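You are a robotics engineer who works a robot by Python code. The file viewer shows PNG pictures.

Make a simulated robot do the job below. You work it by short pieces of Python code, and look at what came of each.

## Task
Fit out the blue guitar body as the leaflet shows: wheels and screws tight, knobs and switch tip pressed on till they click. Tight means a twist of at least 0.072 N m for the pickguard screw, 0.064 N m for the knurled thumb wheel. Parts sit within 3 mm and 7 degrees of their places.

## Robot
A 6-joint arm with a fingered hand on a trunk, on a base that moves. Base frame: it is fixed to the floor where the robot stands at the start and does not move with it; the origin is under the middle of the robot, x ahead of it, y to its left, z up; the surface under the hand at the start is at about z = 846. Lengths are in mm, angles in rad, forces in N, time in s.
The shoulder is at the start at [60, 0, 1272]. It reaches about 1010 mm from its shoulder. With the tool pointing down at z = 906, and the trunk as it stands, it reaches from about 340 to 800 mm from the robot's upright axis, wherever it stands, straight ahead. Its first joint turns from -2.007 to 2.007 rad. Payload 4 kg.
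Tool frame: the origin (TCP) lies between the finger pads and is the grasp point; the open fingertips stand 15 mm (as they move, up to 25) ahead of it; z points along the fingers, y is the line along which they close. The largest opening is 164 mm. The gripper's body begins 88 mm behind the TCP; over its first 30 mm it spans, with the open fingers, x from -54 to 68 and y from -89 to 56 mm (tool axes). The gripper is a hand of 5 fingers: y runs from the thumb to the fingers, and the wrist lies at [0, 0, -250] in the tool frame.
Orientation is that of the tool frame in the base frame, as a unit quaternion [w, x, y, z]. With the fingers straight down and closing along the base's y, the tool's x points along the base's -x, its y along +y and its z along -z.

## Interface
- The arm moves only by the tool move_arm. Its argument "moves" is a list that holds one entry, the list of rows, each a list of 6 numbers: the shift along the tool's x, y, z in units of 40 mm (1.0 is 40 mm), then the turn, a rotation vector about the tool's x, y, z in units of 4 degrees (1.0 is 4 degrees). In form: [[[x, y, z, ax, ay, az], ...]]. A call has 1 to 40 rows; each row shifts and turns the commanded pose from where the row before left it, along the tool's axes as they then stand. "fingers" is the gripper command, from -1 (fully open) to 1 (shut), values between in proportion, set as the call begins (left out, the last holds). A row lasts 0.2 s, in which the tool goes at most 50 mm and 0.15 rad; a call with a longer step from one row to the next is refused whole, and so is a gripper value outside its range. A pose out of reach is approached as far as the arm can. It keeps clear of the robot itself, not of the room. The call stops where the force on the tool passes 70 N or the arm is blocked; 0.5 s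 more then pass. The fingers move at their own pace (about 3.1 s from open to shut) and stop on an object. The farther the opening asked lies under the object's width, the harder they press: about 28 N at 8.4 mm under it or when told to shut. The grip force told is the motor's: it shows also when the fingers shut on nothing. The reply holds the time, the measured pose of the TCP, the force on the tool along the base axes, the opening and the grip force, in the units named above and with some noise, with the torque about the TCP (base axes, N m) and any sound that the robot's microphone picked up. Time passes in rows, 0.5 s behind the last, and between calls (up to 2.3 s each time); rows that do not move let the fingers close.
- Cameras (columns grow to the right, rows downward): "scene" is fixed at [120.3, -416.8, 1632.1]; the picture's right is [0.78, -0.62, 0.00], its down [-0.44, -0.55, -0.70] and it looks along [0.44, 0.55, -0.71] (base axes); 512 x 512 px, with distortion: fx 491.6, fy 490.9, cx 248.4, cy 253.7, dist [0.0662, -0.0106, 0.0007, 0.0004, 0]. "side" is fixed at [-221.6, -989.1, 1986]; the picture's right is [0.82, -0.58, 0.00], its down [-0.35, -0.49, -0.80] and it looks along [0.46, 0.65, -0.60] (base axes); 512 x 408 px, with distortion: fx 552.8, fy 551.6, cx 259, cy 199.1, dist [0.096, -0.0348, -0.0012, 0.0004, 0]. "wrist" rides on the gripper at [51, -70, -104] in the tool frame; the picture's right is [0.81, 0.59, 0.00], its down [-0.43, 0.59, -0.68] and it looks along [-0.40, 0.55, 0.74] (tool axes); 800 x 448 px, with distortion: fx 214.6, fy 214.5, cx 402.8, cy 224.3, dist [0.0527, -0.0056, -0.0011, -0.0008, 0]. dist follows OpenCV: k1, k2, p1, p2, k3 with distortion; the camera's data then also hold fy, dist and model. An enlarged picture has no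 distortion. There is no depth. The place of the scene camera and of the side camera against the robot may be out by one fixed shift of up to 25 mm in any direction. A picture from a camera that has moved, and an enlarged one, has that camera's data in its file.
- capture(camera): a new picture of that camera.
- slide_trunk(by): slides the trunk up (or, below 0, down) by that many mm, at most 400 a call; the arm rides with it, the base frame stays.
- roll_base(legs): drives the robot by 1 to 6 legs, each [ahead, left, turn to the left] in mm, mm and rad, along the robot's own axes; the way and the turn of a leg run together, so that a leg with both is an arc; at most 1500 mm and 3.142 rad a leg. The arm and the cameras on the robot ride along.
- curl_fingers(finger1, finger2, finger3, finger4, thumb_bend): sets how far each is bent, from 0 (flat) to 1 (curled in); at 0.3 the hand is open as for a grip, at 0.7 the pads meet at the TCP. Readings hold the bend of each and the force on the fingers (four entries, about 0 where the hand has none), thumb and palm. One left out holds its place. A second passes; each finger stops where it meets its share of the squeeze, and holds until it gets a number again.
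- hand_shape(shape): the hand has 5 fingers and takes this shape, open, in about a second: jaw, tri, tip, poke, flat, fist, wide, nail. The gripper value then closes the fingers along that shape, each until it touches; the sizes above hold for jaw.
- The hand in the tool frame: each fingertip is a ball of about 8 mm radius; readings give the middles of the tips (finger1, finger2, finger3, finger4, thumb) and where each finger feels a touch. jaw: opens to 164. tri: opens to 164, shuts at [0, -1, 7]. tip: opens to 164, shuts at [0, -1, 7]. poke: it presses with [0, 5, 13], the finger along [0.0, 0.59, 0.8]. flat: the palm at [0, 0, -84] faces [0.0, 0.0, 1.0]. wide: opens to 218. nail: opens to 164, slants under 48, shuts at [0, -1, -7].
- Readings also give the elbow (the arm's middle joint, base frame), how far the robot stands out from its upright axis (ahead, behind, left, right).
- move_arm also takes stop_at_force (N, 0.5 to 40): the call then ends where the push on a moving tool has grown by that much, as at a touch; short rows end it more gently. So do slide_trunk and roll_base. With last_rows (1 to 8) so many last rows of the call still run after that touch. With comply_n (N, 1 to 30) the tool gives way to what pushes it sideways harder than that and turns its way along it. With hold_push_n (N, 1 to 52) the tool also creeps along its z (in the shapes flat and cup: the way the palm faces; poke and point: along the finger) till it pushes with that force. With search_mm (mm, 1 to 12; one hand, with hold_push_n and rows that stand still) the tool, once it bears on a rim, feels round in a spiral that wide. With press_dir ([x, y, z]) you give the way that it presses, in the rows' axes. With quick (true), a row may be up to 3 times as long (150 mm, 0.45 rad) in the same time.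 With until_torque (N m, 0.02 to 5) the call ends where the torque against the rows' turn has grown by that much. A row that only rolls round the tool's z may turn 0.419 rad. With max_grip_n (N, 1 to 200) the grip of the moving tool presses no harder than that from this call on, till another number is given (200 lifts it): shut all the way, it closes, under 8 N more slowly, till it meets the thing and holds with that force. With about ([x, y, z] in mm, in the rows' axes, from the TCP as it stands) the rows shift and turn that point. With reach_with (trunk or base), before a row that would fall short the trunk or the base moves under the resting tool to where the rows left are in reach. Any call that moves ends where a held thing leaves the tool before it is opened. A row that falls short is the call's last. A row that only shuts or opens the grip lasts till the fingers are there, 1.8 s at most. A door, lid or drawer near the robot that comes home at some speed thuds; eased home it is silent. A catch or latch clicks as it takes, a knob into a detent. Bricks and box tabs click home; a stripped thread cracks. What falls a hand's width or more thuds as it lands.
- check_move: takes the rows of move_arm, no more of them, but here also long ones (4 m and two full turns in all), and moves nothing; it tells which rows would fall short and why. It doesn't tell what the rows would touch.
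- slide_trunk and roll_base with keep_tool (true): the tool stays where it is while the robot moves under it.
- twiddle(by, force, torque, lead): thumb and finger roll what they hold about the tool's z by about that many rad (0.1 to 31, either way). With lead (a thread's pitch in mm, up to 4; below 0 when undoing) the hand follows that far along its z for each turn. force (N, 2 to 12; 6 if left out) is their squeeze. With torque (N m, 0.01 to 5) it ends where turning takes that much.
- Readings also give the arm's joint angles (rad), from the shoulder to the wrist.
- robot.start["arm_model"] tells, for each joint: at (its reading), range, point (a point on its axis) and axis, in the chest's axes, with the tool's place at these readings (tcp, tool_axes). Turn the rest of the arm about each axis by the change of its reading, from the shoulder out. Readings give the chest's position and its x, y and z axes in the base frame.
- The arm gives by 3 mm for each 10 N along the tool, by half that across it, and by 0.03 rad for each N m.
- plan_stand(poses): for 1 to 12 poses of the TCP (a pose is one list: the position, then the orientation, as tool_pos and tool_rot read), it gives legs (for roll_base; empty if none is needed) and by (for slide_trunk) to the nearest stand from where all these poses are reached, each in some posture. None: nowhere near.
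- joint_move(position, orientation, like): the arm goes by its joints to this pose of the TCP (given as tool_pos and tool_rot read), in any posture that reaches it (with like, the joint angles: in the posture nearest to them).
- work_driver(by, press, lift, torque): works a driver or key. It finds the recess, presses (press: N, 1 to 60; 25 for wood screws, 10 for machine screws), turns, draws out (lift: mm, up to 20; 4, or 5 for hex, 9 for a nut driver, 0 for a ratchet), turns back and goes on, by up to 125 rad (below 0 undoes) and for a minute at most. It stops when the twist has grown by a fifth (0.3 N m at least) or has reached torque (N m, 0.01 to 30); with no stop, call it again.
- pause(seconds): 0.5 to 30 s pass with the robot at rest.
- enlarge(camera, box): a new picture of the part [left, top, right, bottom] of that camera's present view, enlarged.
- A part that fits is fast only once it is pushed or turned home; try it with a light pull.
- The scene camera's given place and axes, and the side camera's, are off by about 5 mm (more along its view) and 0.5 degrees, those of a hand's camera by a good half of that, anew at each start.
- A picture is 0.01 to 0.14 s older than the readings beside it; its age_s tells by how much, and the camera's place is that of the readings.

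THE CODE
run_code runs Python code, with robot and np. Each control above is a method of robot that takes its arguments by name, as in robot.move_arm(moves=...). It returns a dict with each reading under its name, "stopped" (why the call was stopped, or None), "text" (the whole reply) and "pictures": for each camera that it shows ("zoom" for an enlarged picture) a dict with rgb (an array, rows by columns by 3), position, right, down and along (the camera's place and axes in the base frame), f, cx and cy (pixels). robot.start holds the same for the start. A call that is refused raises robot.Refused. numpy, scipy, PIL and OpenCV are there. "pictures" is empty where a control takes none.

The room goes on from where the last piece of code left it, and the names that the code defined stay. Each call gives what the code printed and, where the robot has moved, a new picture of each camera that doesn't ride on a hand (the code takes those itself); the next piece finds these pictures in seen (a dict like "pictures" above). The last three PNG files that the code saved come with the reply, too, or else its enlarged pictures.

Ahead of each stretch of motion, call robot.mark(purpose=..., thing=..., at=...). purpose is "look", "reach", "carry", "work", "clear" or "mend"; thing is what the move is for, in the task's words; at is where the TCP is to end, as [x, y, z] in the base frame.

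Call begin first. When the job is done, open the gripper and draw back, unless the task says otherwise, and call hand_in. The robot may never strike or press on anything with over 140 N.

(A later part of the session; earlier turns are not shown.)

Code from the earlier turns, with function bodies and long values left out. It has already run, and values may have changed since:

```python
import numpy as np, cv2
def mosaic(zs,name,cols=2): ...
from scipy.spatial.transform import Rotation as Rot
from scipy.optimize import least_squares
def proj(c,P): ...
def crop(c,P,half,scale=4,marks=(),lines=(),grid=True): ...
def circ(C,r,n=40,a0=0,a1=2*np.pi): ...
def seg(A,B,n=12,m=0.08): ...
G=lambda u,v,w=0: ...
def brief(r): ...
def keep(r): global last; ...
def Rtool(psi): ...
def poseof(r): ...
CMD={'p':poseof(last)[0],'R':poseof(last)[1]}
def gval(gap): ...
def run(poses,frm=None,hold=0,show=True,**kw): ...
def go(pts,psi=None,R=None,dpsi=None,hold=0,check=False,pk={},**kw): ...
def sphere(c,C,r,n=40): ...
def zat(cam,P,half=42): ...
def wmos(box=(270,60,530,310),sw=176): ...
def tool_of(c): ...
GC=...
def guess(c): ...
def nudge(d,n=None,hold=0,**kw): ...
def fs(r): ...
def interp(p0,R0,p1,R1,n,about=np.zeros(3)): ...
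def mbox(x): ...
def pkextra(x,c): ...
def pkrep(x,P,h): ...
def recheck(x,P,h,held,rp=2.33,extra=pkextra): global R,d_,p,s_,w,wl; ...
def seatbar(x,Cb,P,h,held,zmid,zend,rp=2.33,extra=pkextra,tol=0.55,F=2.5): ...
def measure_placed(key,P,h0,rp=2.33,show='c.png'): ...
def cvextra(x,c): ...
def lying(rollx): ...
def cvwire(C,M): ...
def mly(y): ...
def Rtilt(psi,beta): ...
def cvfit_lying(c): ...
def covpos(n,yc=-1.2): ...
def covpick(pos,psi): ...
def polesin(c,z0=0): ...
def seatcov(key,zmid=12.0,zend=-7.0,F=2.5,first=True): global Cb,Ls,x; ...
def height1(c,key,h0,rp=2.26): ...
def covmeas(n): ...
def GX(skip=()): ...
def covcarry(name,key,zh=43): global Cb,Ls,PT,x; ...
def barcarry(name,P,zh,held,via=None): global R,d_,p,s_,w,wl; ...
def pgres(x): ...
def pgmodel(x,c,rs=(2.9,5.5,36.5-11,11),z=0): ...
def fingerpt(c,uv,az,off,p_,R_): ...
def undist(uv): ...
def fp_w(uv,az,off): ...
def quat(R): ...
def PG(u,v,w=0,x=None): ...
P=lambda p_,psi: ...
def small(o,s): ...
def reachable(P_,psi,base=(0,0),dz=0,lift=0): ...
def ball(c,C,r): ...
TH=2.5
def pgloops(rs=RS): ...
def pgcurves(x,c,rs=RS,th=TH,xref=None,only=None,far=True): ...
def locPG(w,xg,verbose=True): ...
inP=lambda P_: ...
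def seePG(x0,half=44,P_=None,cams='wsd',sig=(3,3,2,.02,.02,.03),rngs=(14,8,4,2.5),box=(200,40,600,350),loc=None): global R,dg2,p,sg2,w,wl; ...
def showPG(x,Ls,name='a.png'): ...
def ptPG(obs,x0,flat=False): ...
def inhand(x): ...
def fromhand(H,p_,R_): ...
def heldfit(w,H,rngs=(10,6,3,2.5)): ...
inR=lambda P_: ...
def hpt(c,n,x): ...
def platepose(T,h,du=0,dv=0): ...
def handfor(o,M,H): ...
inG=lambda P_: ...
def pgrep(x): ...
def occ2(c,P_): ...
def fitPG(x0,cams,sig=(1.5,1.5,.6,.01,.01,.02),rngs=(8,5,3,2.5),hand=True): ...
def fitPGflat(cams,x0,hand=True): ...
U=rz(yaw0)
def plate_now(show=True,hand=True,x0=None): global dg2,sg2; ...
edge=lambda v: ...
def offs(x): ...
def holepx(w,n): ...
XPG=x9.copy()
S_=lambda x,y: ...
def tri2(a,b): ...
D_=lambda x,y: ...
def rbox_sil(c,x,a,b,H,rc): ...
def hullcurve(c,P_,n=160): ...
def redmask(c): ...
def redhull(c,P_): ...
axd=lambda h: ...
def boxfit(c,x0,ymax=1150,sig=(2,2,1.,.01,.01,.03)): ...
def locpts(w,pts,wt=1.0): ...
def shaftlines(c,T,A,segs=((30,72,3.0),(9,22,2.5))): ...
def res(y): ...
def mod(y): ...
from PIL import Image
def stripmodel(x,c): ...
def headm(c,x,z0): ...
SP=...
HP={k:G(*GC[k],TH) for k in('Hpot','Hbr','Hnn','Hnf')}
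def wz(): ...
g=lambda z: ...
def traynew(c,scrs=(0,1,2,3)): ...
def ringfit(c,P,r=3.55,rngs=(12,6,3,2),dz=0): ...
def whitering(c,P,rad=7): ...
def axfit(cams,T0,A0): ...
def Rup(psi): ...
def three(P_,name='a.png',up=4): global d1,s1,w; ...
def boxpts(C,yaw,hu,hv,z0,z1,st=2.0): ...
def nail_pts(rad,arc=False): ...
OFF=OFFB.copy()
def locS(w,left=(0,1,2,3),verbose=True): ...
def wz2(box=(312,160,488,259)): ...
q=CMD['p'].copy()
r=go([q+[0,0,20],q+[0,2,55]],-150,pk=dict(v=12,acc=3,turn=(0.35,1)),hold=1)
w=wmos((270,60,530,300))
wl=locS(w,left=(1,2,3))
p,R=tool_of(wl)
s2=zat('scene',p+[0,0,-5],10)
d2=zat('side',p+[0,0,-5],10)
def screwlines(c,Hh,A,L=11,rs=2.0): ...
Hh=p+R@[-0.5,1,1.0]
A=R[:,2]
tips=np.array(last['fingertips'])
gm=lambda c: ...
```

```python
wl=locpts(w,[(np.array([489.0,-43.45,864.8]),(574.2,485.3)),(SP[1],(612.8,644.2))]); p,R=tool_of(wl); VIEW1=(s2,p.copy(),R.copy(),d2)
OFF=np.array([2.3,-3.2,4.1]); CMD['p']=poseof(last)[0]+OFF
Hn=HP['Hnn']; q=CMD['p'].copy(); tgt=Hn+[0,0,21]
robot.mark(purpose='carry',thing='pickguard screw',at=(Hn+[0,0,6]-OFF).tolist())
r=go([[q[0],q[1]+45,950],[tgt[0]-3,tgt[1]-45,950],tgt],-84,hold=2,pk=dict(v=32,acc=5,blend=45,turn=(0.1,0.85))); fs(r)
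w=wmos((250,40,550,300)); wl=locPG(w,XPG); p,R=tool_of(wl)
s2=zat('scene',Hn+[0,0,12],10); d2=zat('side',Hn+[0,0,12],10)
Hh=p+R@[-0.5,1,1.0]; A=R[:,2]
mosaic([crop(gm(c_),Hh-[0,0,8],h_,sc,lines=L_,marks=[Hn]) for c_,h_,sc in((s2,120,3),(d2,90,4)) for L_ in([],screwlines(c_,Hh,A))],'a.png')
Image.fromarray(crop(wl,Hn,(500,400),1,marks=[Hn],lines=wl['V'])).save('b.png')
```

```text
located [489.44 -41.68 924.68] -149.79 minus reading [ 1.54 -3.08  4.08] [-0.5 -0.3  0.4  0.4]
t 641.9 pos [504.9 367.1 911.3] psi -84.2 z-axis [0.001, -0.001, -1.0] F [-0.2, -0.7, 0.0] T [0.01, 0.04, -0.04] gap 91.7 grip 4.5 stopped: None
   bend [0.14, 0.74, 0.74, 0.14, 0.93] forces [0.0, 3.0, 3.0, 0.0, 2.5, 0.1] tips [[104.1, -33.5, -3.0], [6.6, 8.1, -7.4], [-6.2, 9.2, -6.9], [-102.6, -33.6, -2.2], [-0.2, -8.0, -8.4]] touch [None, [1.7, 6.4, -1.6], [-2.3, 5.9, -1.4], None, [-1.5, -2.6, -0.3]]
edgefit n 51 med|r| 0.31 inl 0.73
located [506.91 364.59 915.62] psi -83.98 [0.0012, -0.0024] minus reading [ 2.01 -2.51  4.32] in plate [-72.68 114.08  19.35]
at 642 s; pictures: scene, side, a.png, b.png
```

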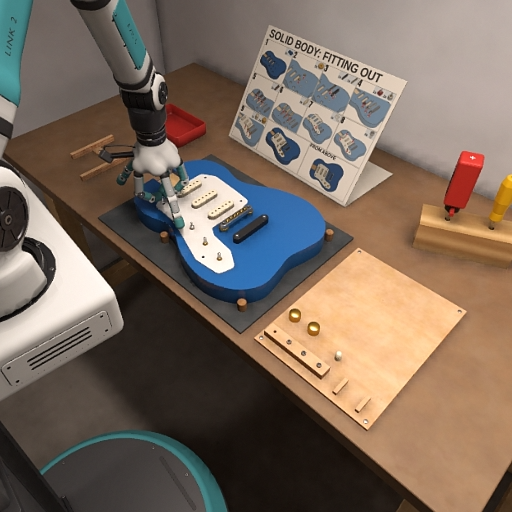

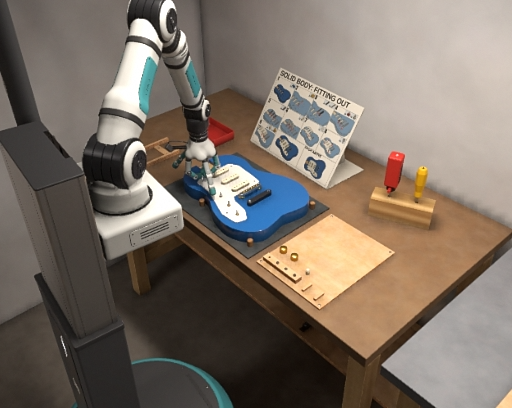

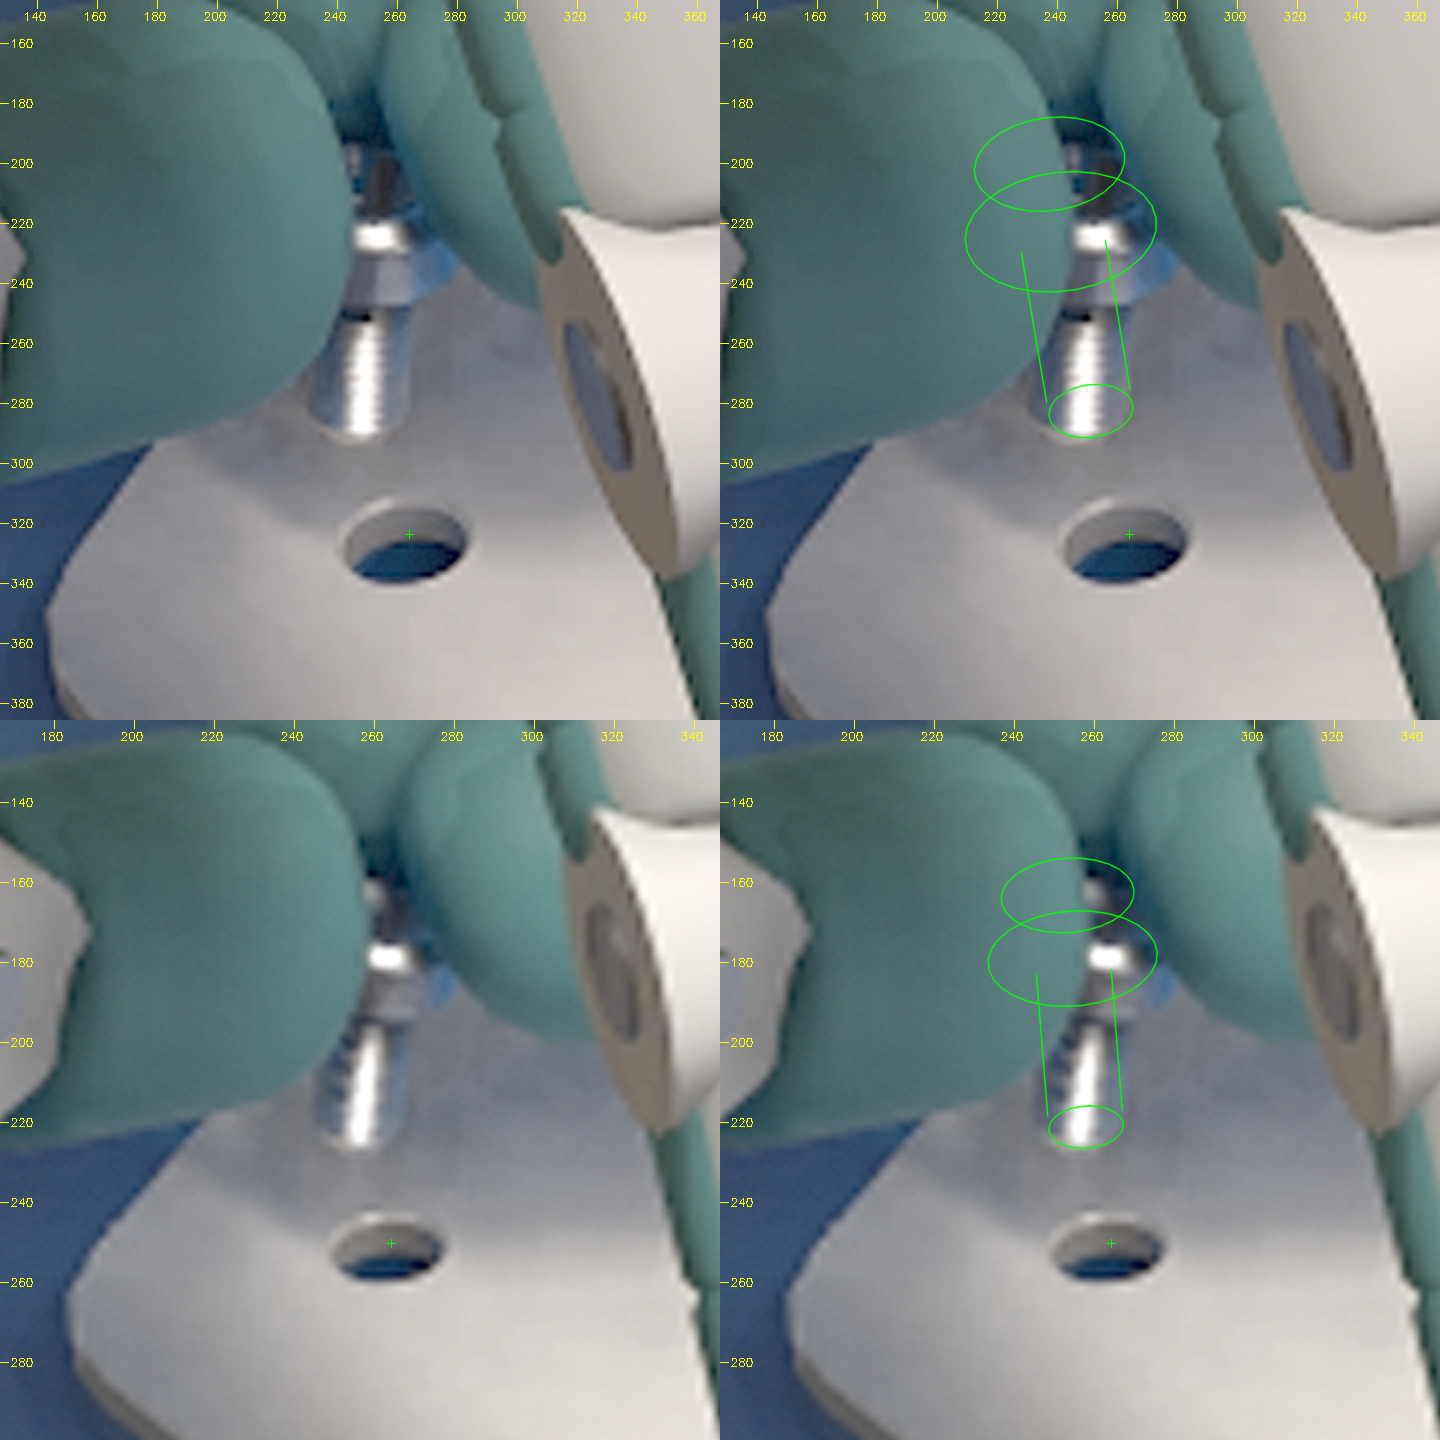

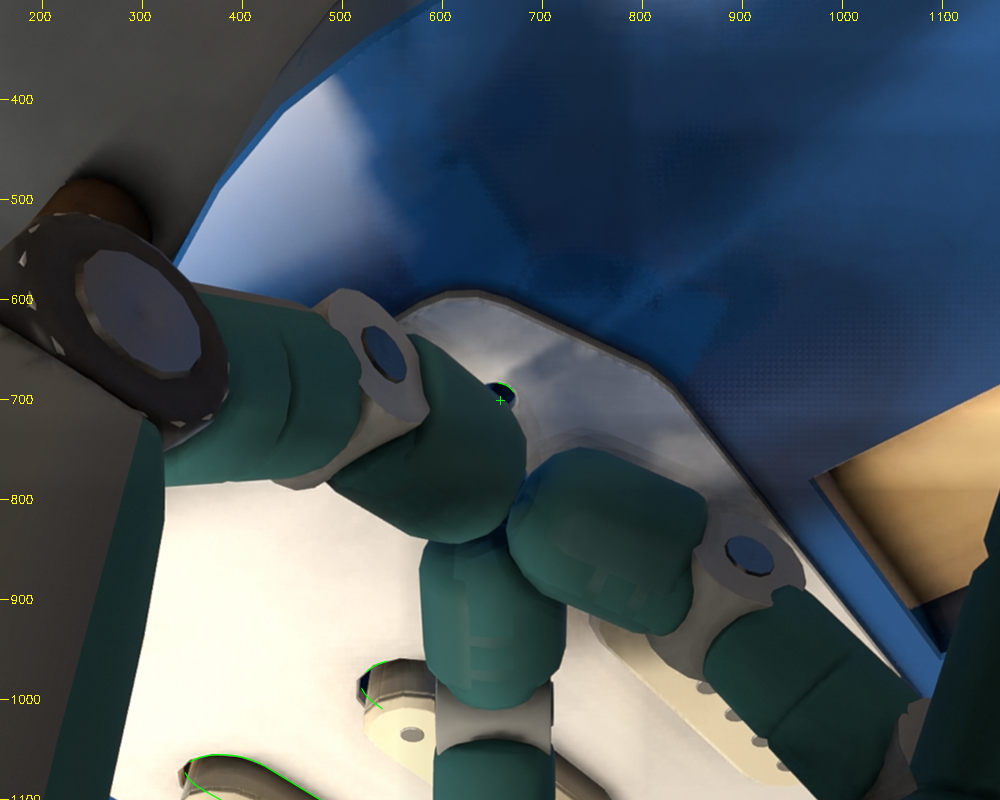

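```python
def polyd(uv,q):
    a,b=uv[:-1],uv[1:]; d=b-a; t=np.clip(((q-a)*d).sum(1)/np.maximum((d*d).sum(1),1e-9),0,1); e=q-(a+t[:,None]*d); k=np.argmin((e*e).sum(1))
    return np.sign(d[k,0]*e[k,1]-d[k,1]*e[k,0])*np.linalg.norm(e[k])
def scurves(c,Hh,A,L,rs):
    n=np.cross(A,Hh-c['position']); n/=np.linalg.norm(n)
    if n@c['right']<0: n=-n
    m=np.cross(n,A)
    if m@(c['position']-Hh)<0: m=-m
    def arc(C,r_,a0,a1): t=np.linspace(a0,a1,30)[:,None]; return C+r_*(np.cos(t)*n+np.sin(t)*m)
    return {'hb':arc(Hh,4.53,-0.1,np.pi+0.1),'ht':arc(Hh-A*4.1,3.6,np.pi,2*np.pi),'hr':seg(Hh+n*4.53+A*2,Hh+n*4.53-A*4,4,0),'hl':seg(Hh-n*4.53+A*2,Hh-n*4.53-A*4,4,0),
            'sr':seg(Hh+n*rs,Hh+n*rs+A*(L+2),4,0),'sl':seg(Hh-n*rs,Hh-n*rs+A*(L+2),4,0),'tb':arc(Hh+A*L,rs,-0.1,np.pi+0.1),'ring':arc(Hh-A*4.1,3.55,0,2*np.pi)}
def spose(x,p_,R_): 
    a=np.array([x[3],x[4],1.]); return p_+R_@x[:3],R_@a/np.linalg.norm(a)
def sfit(obs,x0,prior):
    def res(x):
        o=[]
        for c,p_,R_,pts,wt in obs:
            cu=scurves(c,*spose(x,p_,R_),x[5],x[6]); o+=[wt*polyd(proj(c,cu[k]),np.array(q_,float)) for k,q_ in pts]
        return np.r_[o,prior(x)]
    s=least_squares(res,x0,x_scale=[1,1,1,.1,.1,1,1]); cov=np.linalg.inv(s.jac.T@s.jac); print('fit',s.x,'sd',np.sqrt(np.diag(cov)),'res',np.round(s.fun,1)); return s.x
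o2=[('hb',(243,247)),('hb',(255,247.5)),('hb',(268,245)),('hb',(277,238)),('hr',(281,227)),('sr',(266,252)),('sr',(264,283)),('sl',(232.5,266)),('sl',(231,281)),('tb',(247,294)),('tb',(238,291)),('ht',(250,191))]
o2d=[('hb',(262,195)),('hb',(272,192.5)),('hr',(280,183)),('sr',(269,199)),('sr',(267.5,220)),('sl',(246,210)),('sl',(245,220)),('tb',(256,227.5))]
o1=[('ht',(264,207)),('hl',(228,250)),('hb',(236,272)),('sl',(238,277)),('sl',(233.5,292)),('tb',(237,304))]
pl,Rl=p.copy(),R.copy()
xS=sfit([(s2,p,R,o2,1),(d2,p,R,o2d,0.5),(VIEW1[0],VIEW1[1],VIEW1[2],o1,0.5)],np.array([-0.5,1,1,0,-0.1,10.5,2.3]),lambda x:[(x[0]+0.6)/1.0,(x[1]-1.2)/1.0,(x[2]-1.2)/1])
Hh,A=spose(xS,p,R); print('head',inG(Hh)-[*GC['Hnn'],TH],'tip',inG(Hh+A*xS[5])-[*GC['Hnn'],TH],A)
ims=[]
for c_,p_,R_,h_,sc in((s2,p,R,80,4),(d2,p,R,64,5),(VIEW1[0],VIEW1[1],VIEW1[2],80,4)):
    H_,A_=spose(xS,p_,R_); ims.append(crop(gm(c_),H_+A_*5,h_,sc,lines=list(scurves(c_,H_,A_,xS[5],xS[6]).values())))
mosaic(ims,'a.png',3)
```

```text
fit [-1.92  1.15  1.42  0.04 -0.15  9.6   2.37] sd [0.18 0.1  0.23 0.02 0.02 0.26 0.07] res [ 0.1 -0.2 -0.7  0.2  0.3 -0.9  0.7 -1.1  0.2 -0.5  0.4  0.2 -0.3  0.2 -0.3  0.1 -0.1 -0.   0.  -0.2 -1.6  0.1  0.8  1.   1.1  1.3 -1.3 -0.1  0.2]
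head [-0.27 -0.45 17.93] tip [-1.64 -0.09  8.44] [-0.15  0.02 -0.99]
at 642 s; pictures: a.png
```

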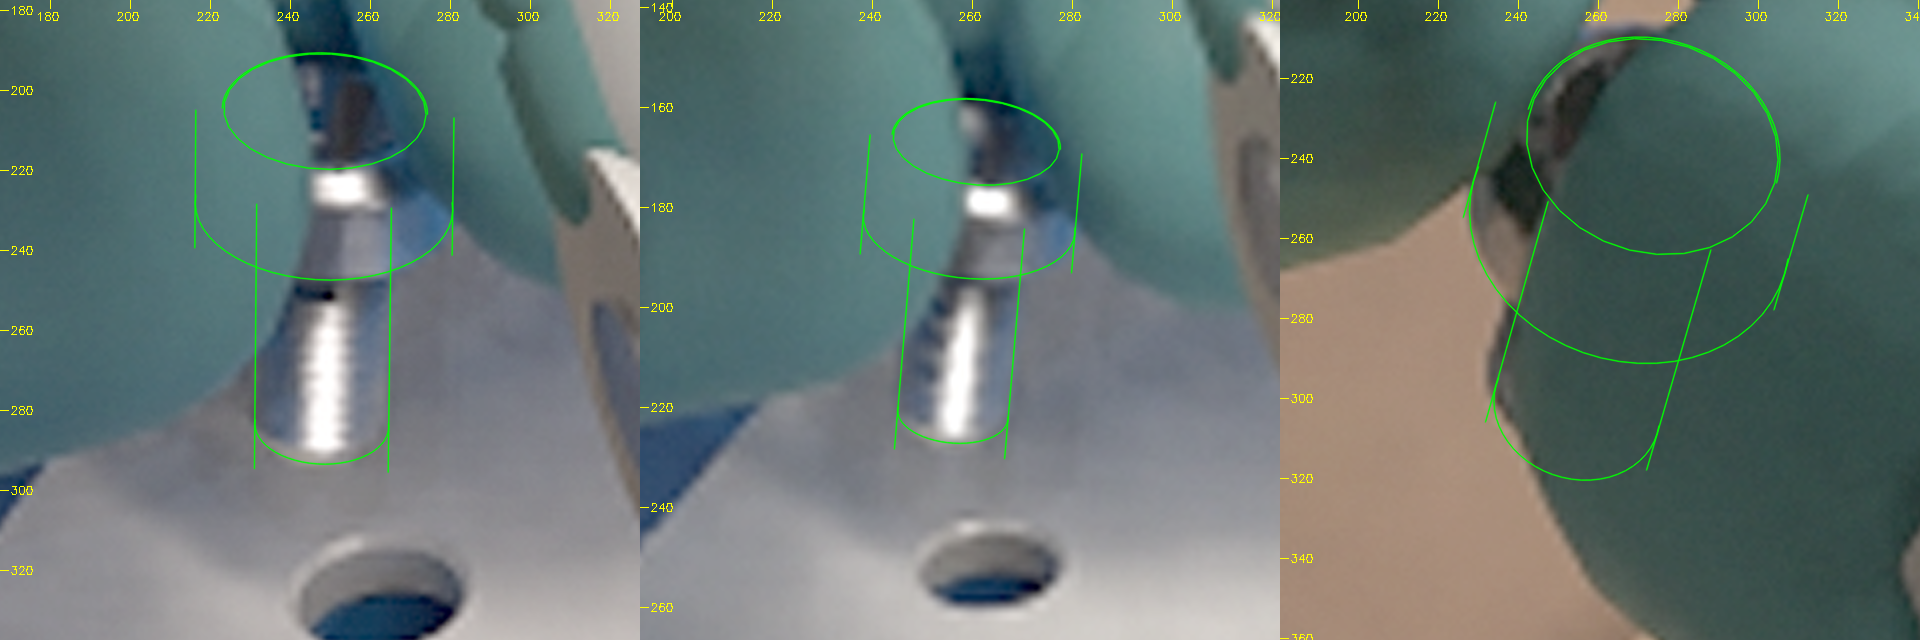

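```python
PHOFF={'Hnn':(-0.6,-0.39),'Hnf':(-0.62,0.17),'Hbr':(-0.09,0.16),'Hpot':(0.2,-0.6)}
def aim(k,f=0.8): return G(GC[k][0]+f*PHOFF[k][0],GC[k][1]+f*PHOFF[k][1],TH)
xS[0]+=0.35; xS[1]+=0.25
Hh,A=spose(xS,p,R); Tp=Hh+A*xS[5]; STIP=R.T@(Tp-p); print(STIP)
D=Rot.from_rotvec(np.cross(A,[0,0,-1.])*0.52).as_matrix(); Rk=D@CMD['R']
corr=CMD['p']-p; print('cmd-located',corr)
goal=aim('Hnn')+[0,0,2.2]-D@R@STIP+corr*[0.5,0.5,1]
r=run(interp(CMD['p'],CMD['R'],goal,Rk,6,about=STIP),hold=2,stop_at_force=3); fs(r)
def lookhole(k,name='a.png',loc=True):
    global w,wl,p,R,s2,d2
    P_=HP[k]
    if loc: w=wmos((250,40,550,300)); wl=locPG(w,XPG); p,R=tool_of(wl)
    else: p,R=poseof(last); p=p+OFF
    s2=zat('scene',P_+[0,0,8],10); d2=zat('side',P_+[0,0,8],10); H_,A_=spose(xS,p,R); print('tip rel hole',inG(H_+A_*xS[5])-inG(aim(k,1)),'head',inG(H_)-inG(aim(k,1)))
    ring=[circ(aim(k,1),2.96,30)]
    mosaic([crop(gm(c_),P_+[0,0,6],h_,sc,lines=(ring+list(scurves(c_,H_,A_,xS[5],xS[6]).values()))*j) for j in(0,1) for c_,h_,sc in((s2,70,4.5),(d2,52,6))],name)
lookhole('Hnn')
```

```text
[-1.21  0.02 10.91]
cmd-located [ 1.56 -1.31  1.65]
t 643.7 pos [504.7 366.8 905.5] psi -84.2 z-axis [0.08, -0.013, -0.997] F [-0.5, -0.4, -0.7] T [0.07, -0.01, -0.01] gap 91.7 grip 4.1 stopped: None
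   bend [0.14, 0.74, 0.74, 0.14, 0.93] forces [0.1, 3.0, 3.0, 0.0, 2.5, 0.0] tips [[104.1, -33.5, -3.0], [6.6, 8.1, -7.4], [-6.2, 9.2, -6.9], [-102.6, -33.6, -2.2], [-0.2, -8.0, -8.4]] touch [None, [1.4, 5.7, -2.2], [-1.1, 6.5, -1.0], None, [-1.0, -3.3, -0.1]]
edgefit n 55 med|r| 0.24 inl 0.84
located [506.84 364.89 909.57] psi -84.11 [0.0802, -0.0135] minus reading [ 2.14 -1.91  4.07] in plate [-72.71 114.39  13.3 ]
tip rel hole [0.03 0.73 2.45] head [ 0.65  0.56 12.03]
at 644 s; pictures: scene, side, a.png
```

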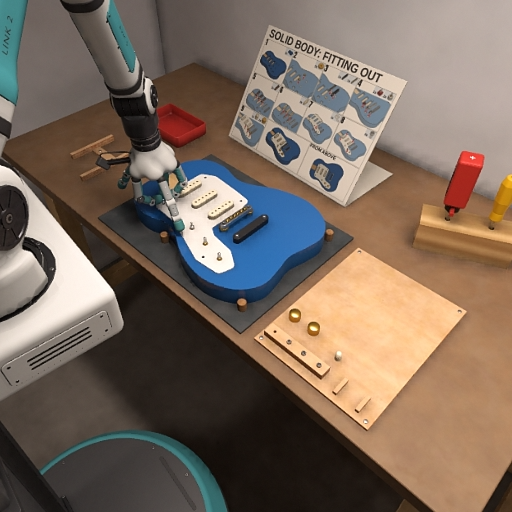

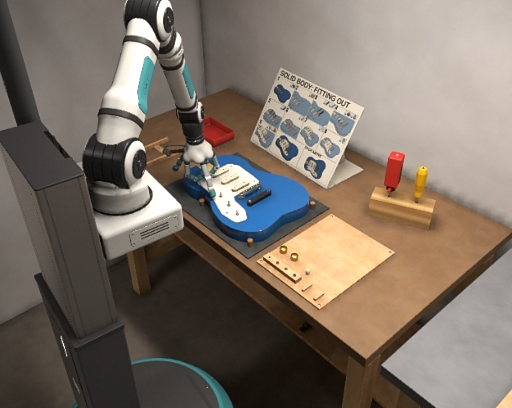

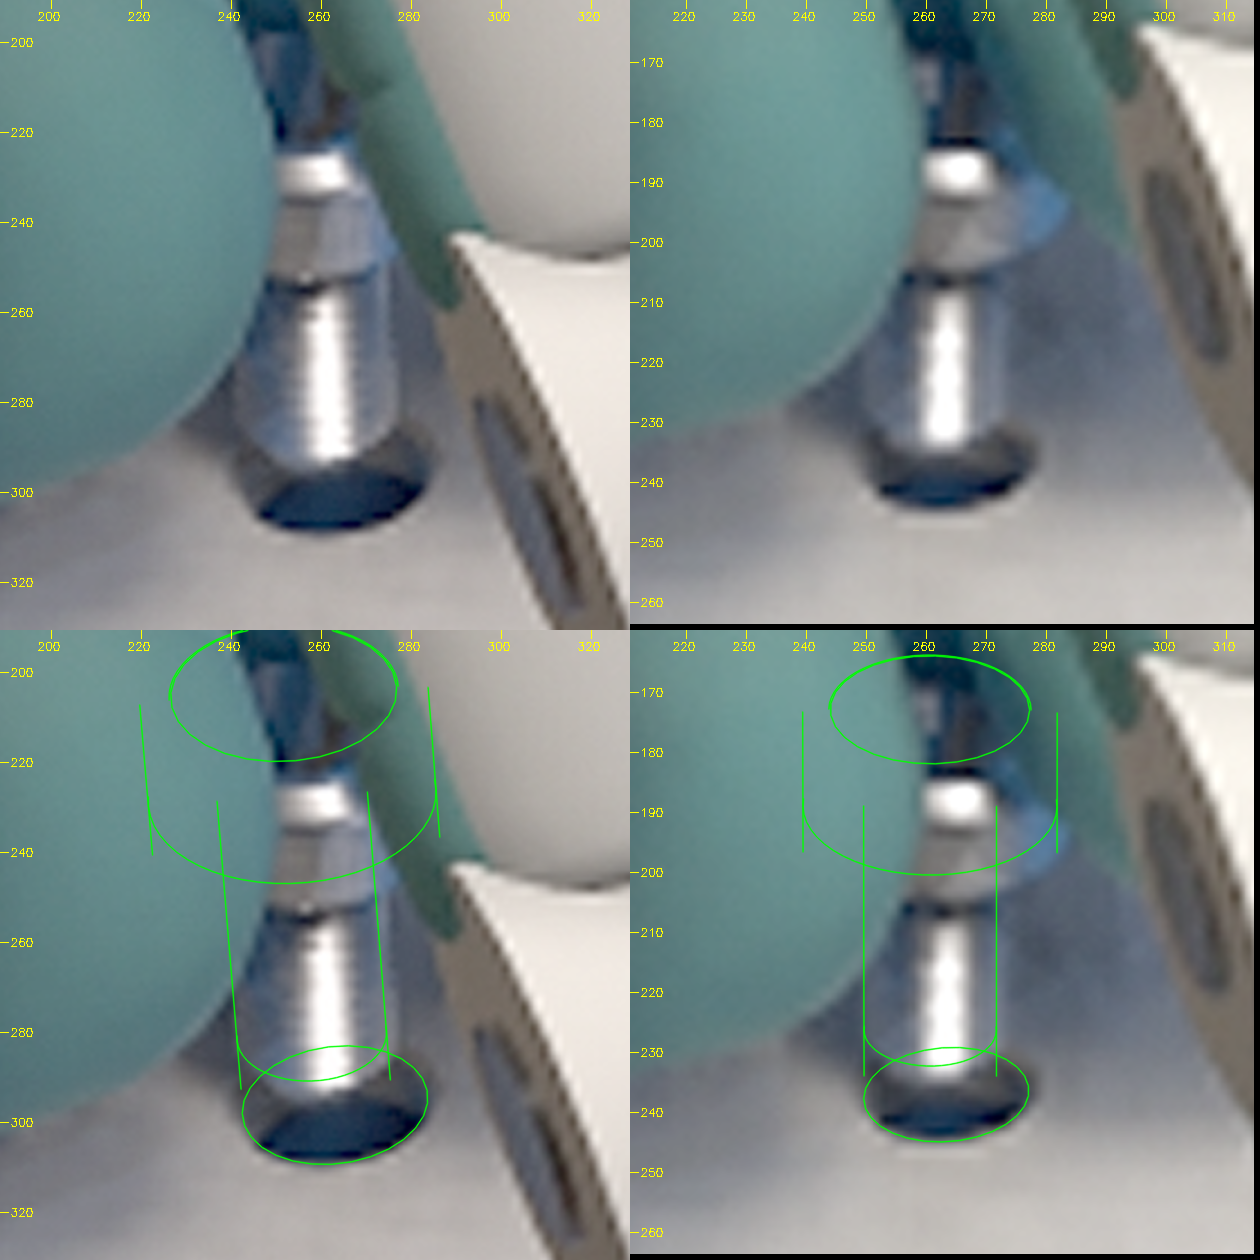

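```python
Rk=CMD['R']; q=CMD['p']+[0.1,-0.15,0]; z0=poseof(last)[0][2]
r=run([(q-[0,0,d],Rk) for d in np.arange(1,8.1,1.0)],hold=1,stop_at_force=2); fs(r); CMD['R']=Rk; print('went',z0-r['tool_pos'][2],r.get('sound'))
OFF=np.array([2.1,-2.4,4.1]); lookhole('Hnn',loc=False)
```

```text
t 645.4 pos [504.1 365.7 901.9] psi -84.2 z-axis [0.08, -0.013, -0.997] F [0.8, -0.3, 0.7] T [0.0, -0.01, -0.02] gap 91.7 grip 4.9 stopped: stopped in row 6: the force on the tool changed by as much as was asked; the commanded pose now lies on the row's line, as far along as the tool got
   bend [0.14, 0.74, 0.74, 0.14, 0.93] forces [0.1, 3.7, 3.0, 0.1, 2.7, 0.0] tips [[104.1, -33.5, -3.0], [6.6, 8.1, -7.4], [-6.2, 9.2, -6.9], [-102.6, -33.6, -2.2], [-0.2, -8.0, -8.4]] touch [None, [0.8, 5.9, -1.8], [-2.3, 7.1, -0.8], None, [-0.5, -2.9, -1.0]]
went 3.6000000000000227 None
tip rel hole [-0.8  -0.77 -1.12] head [-0.18 -0.94  8.45]
at 645 s; pictures: scene, side, a.png
```

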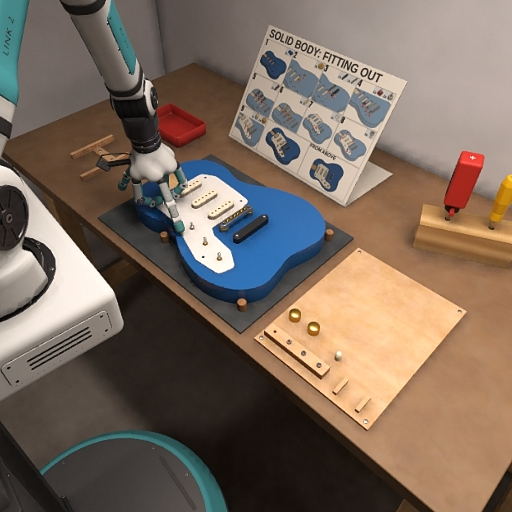

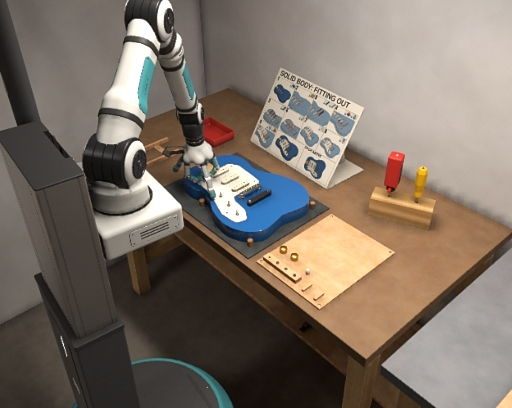

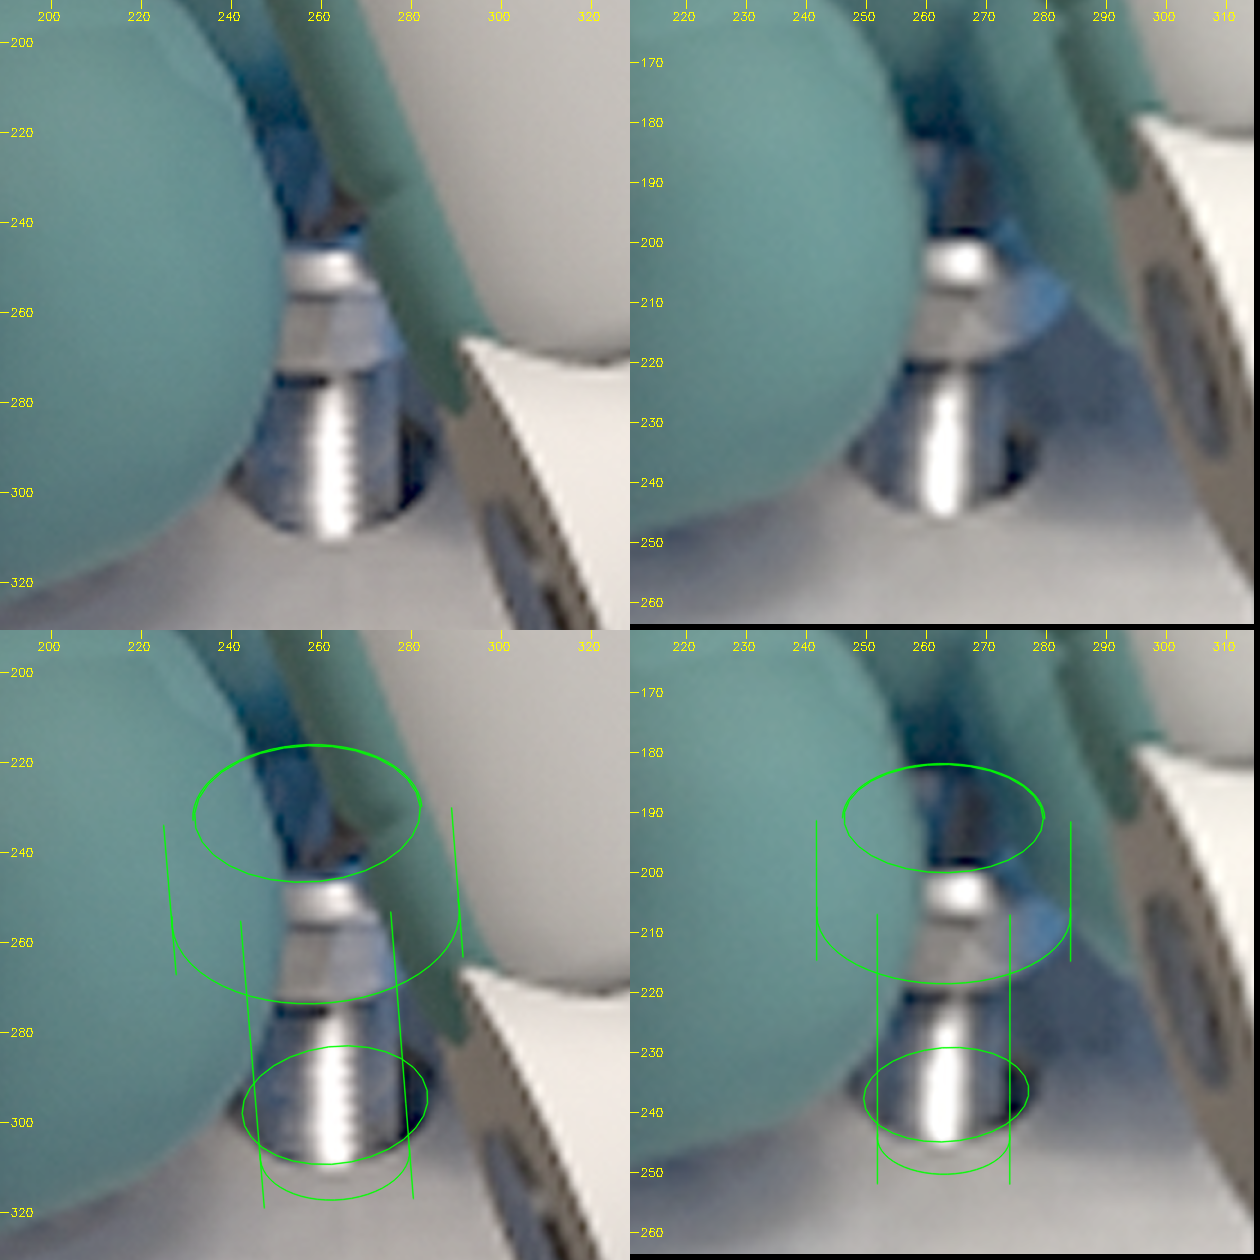

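```python
q=CMD['p']+U@[1.1,0.9,0]; z0=poseof(last)[0][2]
r=run([(CMD['p']+U@[0.5,0.4,0.2],Rk),(q+[0,0,0.2],Rk)]+[(q-[0,0,d],Rk) for d in np.arange(0.5,5.1,0.9)],hold=1,stop_at_force=2.5); fs(r); CMD['R']=Rk; print('went',z0-r['tool_pos'][2],r.get('sound'))
lookhole('Hnn',loc=False)
```

```text
t 647.6 pos [504.9 367.9 897.8] psi -84.2 z-axis [0.08, -0.013, -0.997] F [-1.3, -0.3, 0.5] T [-0.01, -0.03, 0.01] gap 92.9 grip 3.8 stopped: stopped in row 8: the force on the tool changed by as much as was asked; the commanded pose now lies on the row's line, as far along as the tool got
   bend [0.13, 0.74, 0.74, 0.14, 0.93] forces [0.0, 4.2, 0.0, 0.1, 3.9, 0.0] tips [[105.6, -33.9, -4.8], [6.6, 8.1, -7.4], [-6.2, 9.2, -6.9], [-105.0, -34.1, -4.0], [-0.2, -8.0, -8.4]] touch [None, [0.6, 5.3, -0.4], None, None, [-1.1, -2.9, -1.0]]
went 4.100000000000023 None
tip rel hole [ 0.26  1.32 -5.22] head [0.88 1.15 4.35]
at 648 s; pictures: scene, side, a.png
```

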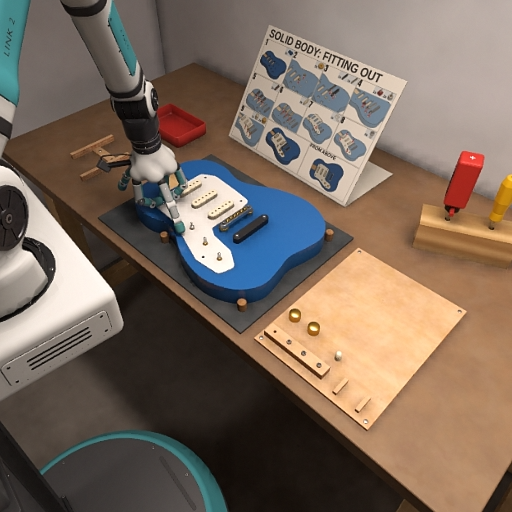

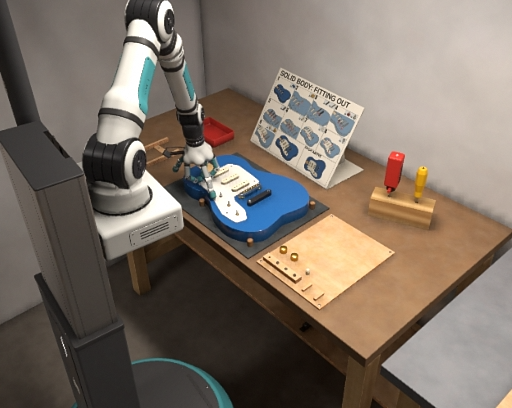

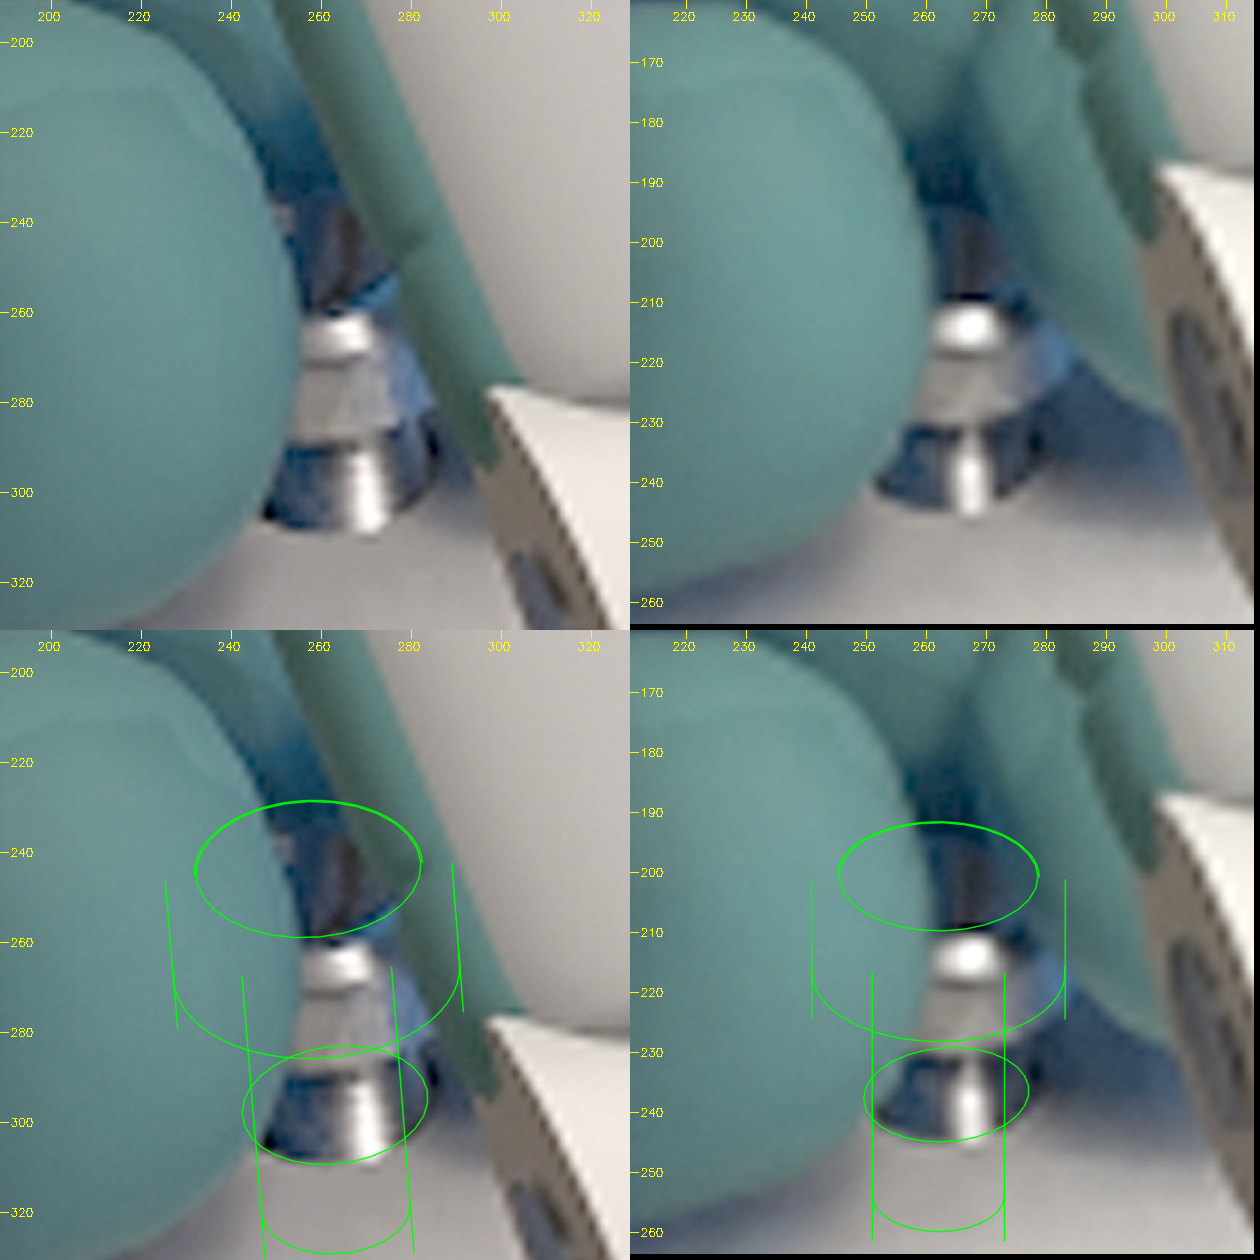

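```python
robot.mark(purpose='clear',thing='pickguard screw',at=(poseof(last)[0]+[0,0,45]).tolist())
r=run([],hold=2,fingers=gval(15)); fs(r)
s2=zat('scene',HP['Hnn']+[0,0,8],10); d2=zat('side',HP['Hnn']+[0,0,8],10)
mosaic([crop(gm(c_),HP['Hnn']+[0,0,6],h_,sc) for c_,h_,sc in((s2,100,3),(d2,75,4))],'a.png')
```

```text
t 649.0 pos [505.3 368.  897.6] psi -84.2 z-axis [0.08, -0.013, -0.997] F [0.2, -0.8, -0.9] T [0.0, 0.01, 0.01] gap 14.8 grip 0.1 stopped: None
   bend [0.0, 0.72, 0.72, 0.0, 0.61] forces [0.0, 0.1, 0.0, 0.2, 0.1, 0.1] tips [[112.2, -35.9, -9.1], [9.6, 11.7, -8.2], [-9.8, 12.3, -7.0], [-111.4, -35.7, -9.2], [0.3, -14.9, -8.2]] touch None
at 649 s; pictures: scene, side, a.png
```

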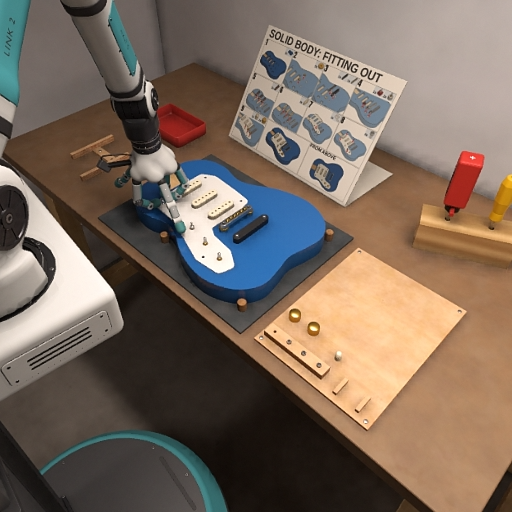

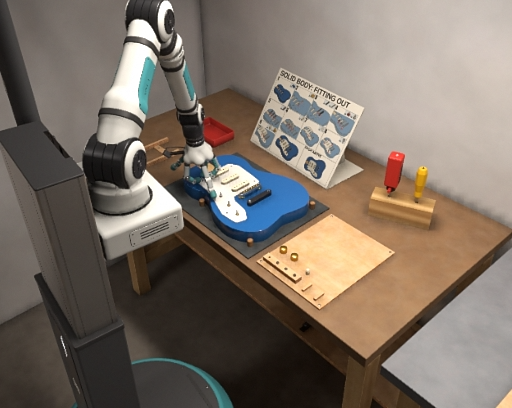

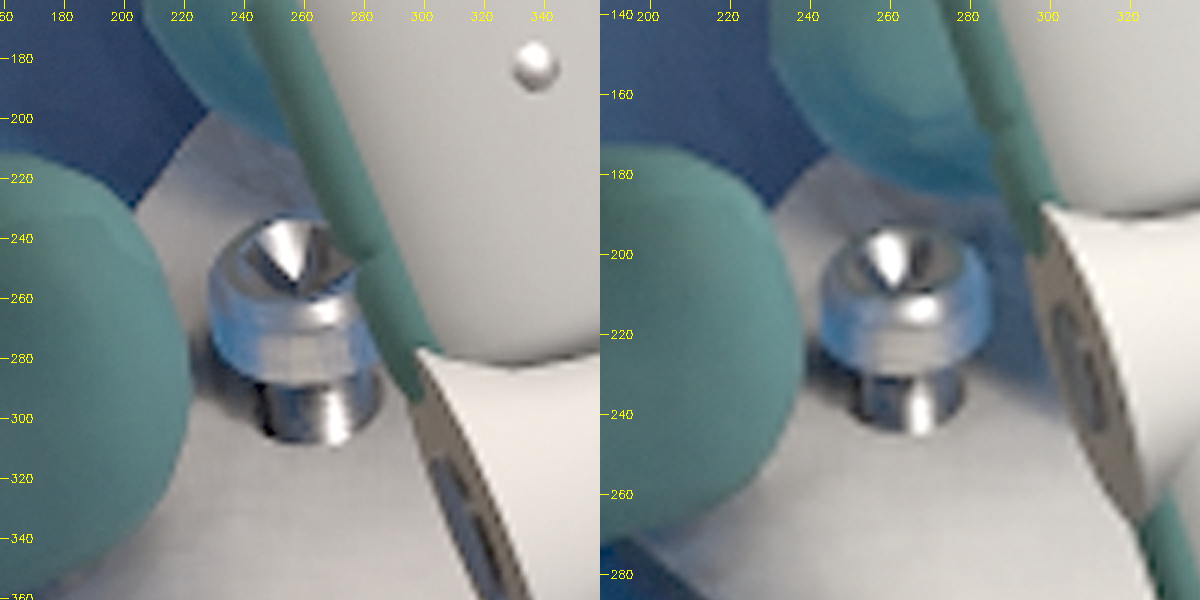

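```python
OFFS=np.array([1.5,-3.4,4.4])
def toscrew(i,psi=-175):
    global w,wl,p,R,OFF
    OFF=OFFS.copy(); CMD['p']=poseof(last)[0]+OFF; q=CMD['p'].copy()
    tgt=np.r_[SP[i][:2],874]-Rtool(psi)@[-0.3,0.3,0]
    robot.mark(purpose='reach',thing='pickguard screw',at=(np.r_[tgt[:2],865]-OFF).tolist())
    r=go([[q[0],q[1],948],[tgt[0],tgt[1]+25,948],tgt],psi,hold=1,pk=dict(v=40,acc=8,blend=36,turn=(0.08,0.8))); fs(r)
    w=wz2((300,150,520,273)); c=guess(w)
    Image.fromarray(crop(c,SP[i],(250,170),2.5,marks=SP,lines=traynew(c)+[circ(SP[i],3.55,30)])).save('a.png')
toscrew(1)
mosaic([zat('scene',HP['Hnn']+[0,0,8],10),zat('side',HP['Hnn']+[0,0,8],10)],'b.png')
```

```text
t 654.4 pos [493.4 -74.2 871.9] psi -174.8 z-axis [0.006, -0.002, -1.0] F [0.1, 0.1, -0.4] T [-0.01, 0.0, 0.01] gap 14.8 grip 0.1 stopped: None
   bend [0.0, 0.72, 0.72, 0.0, 0.61] forces [0.0, 0.0, 0.1, 0.0, 0.0, 0.0] tips [[112.2, -35.9, -9.1], [9.6, 11.7, -8.2], [-9.8, 12.3, -7.0], [-112.9, -37.4, -11.1], [0.3, -14.9, -8.2]] touch None
at 654 s; pictures: scene, side, a.png, b.png
```

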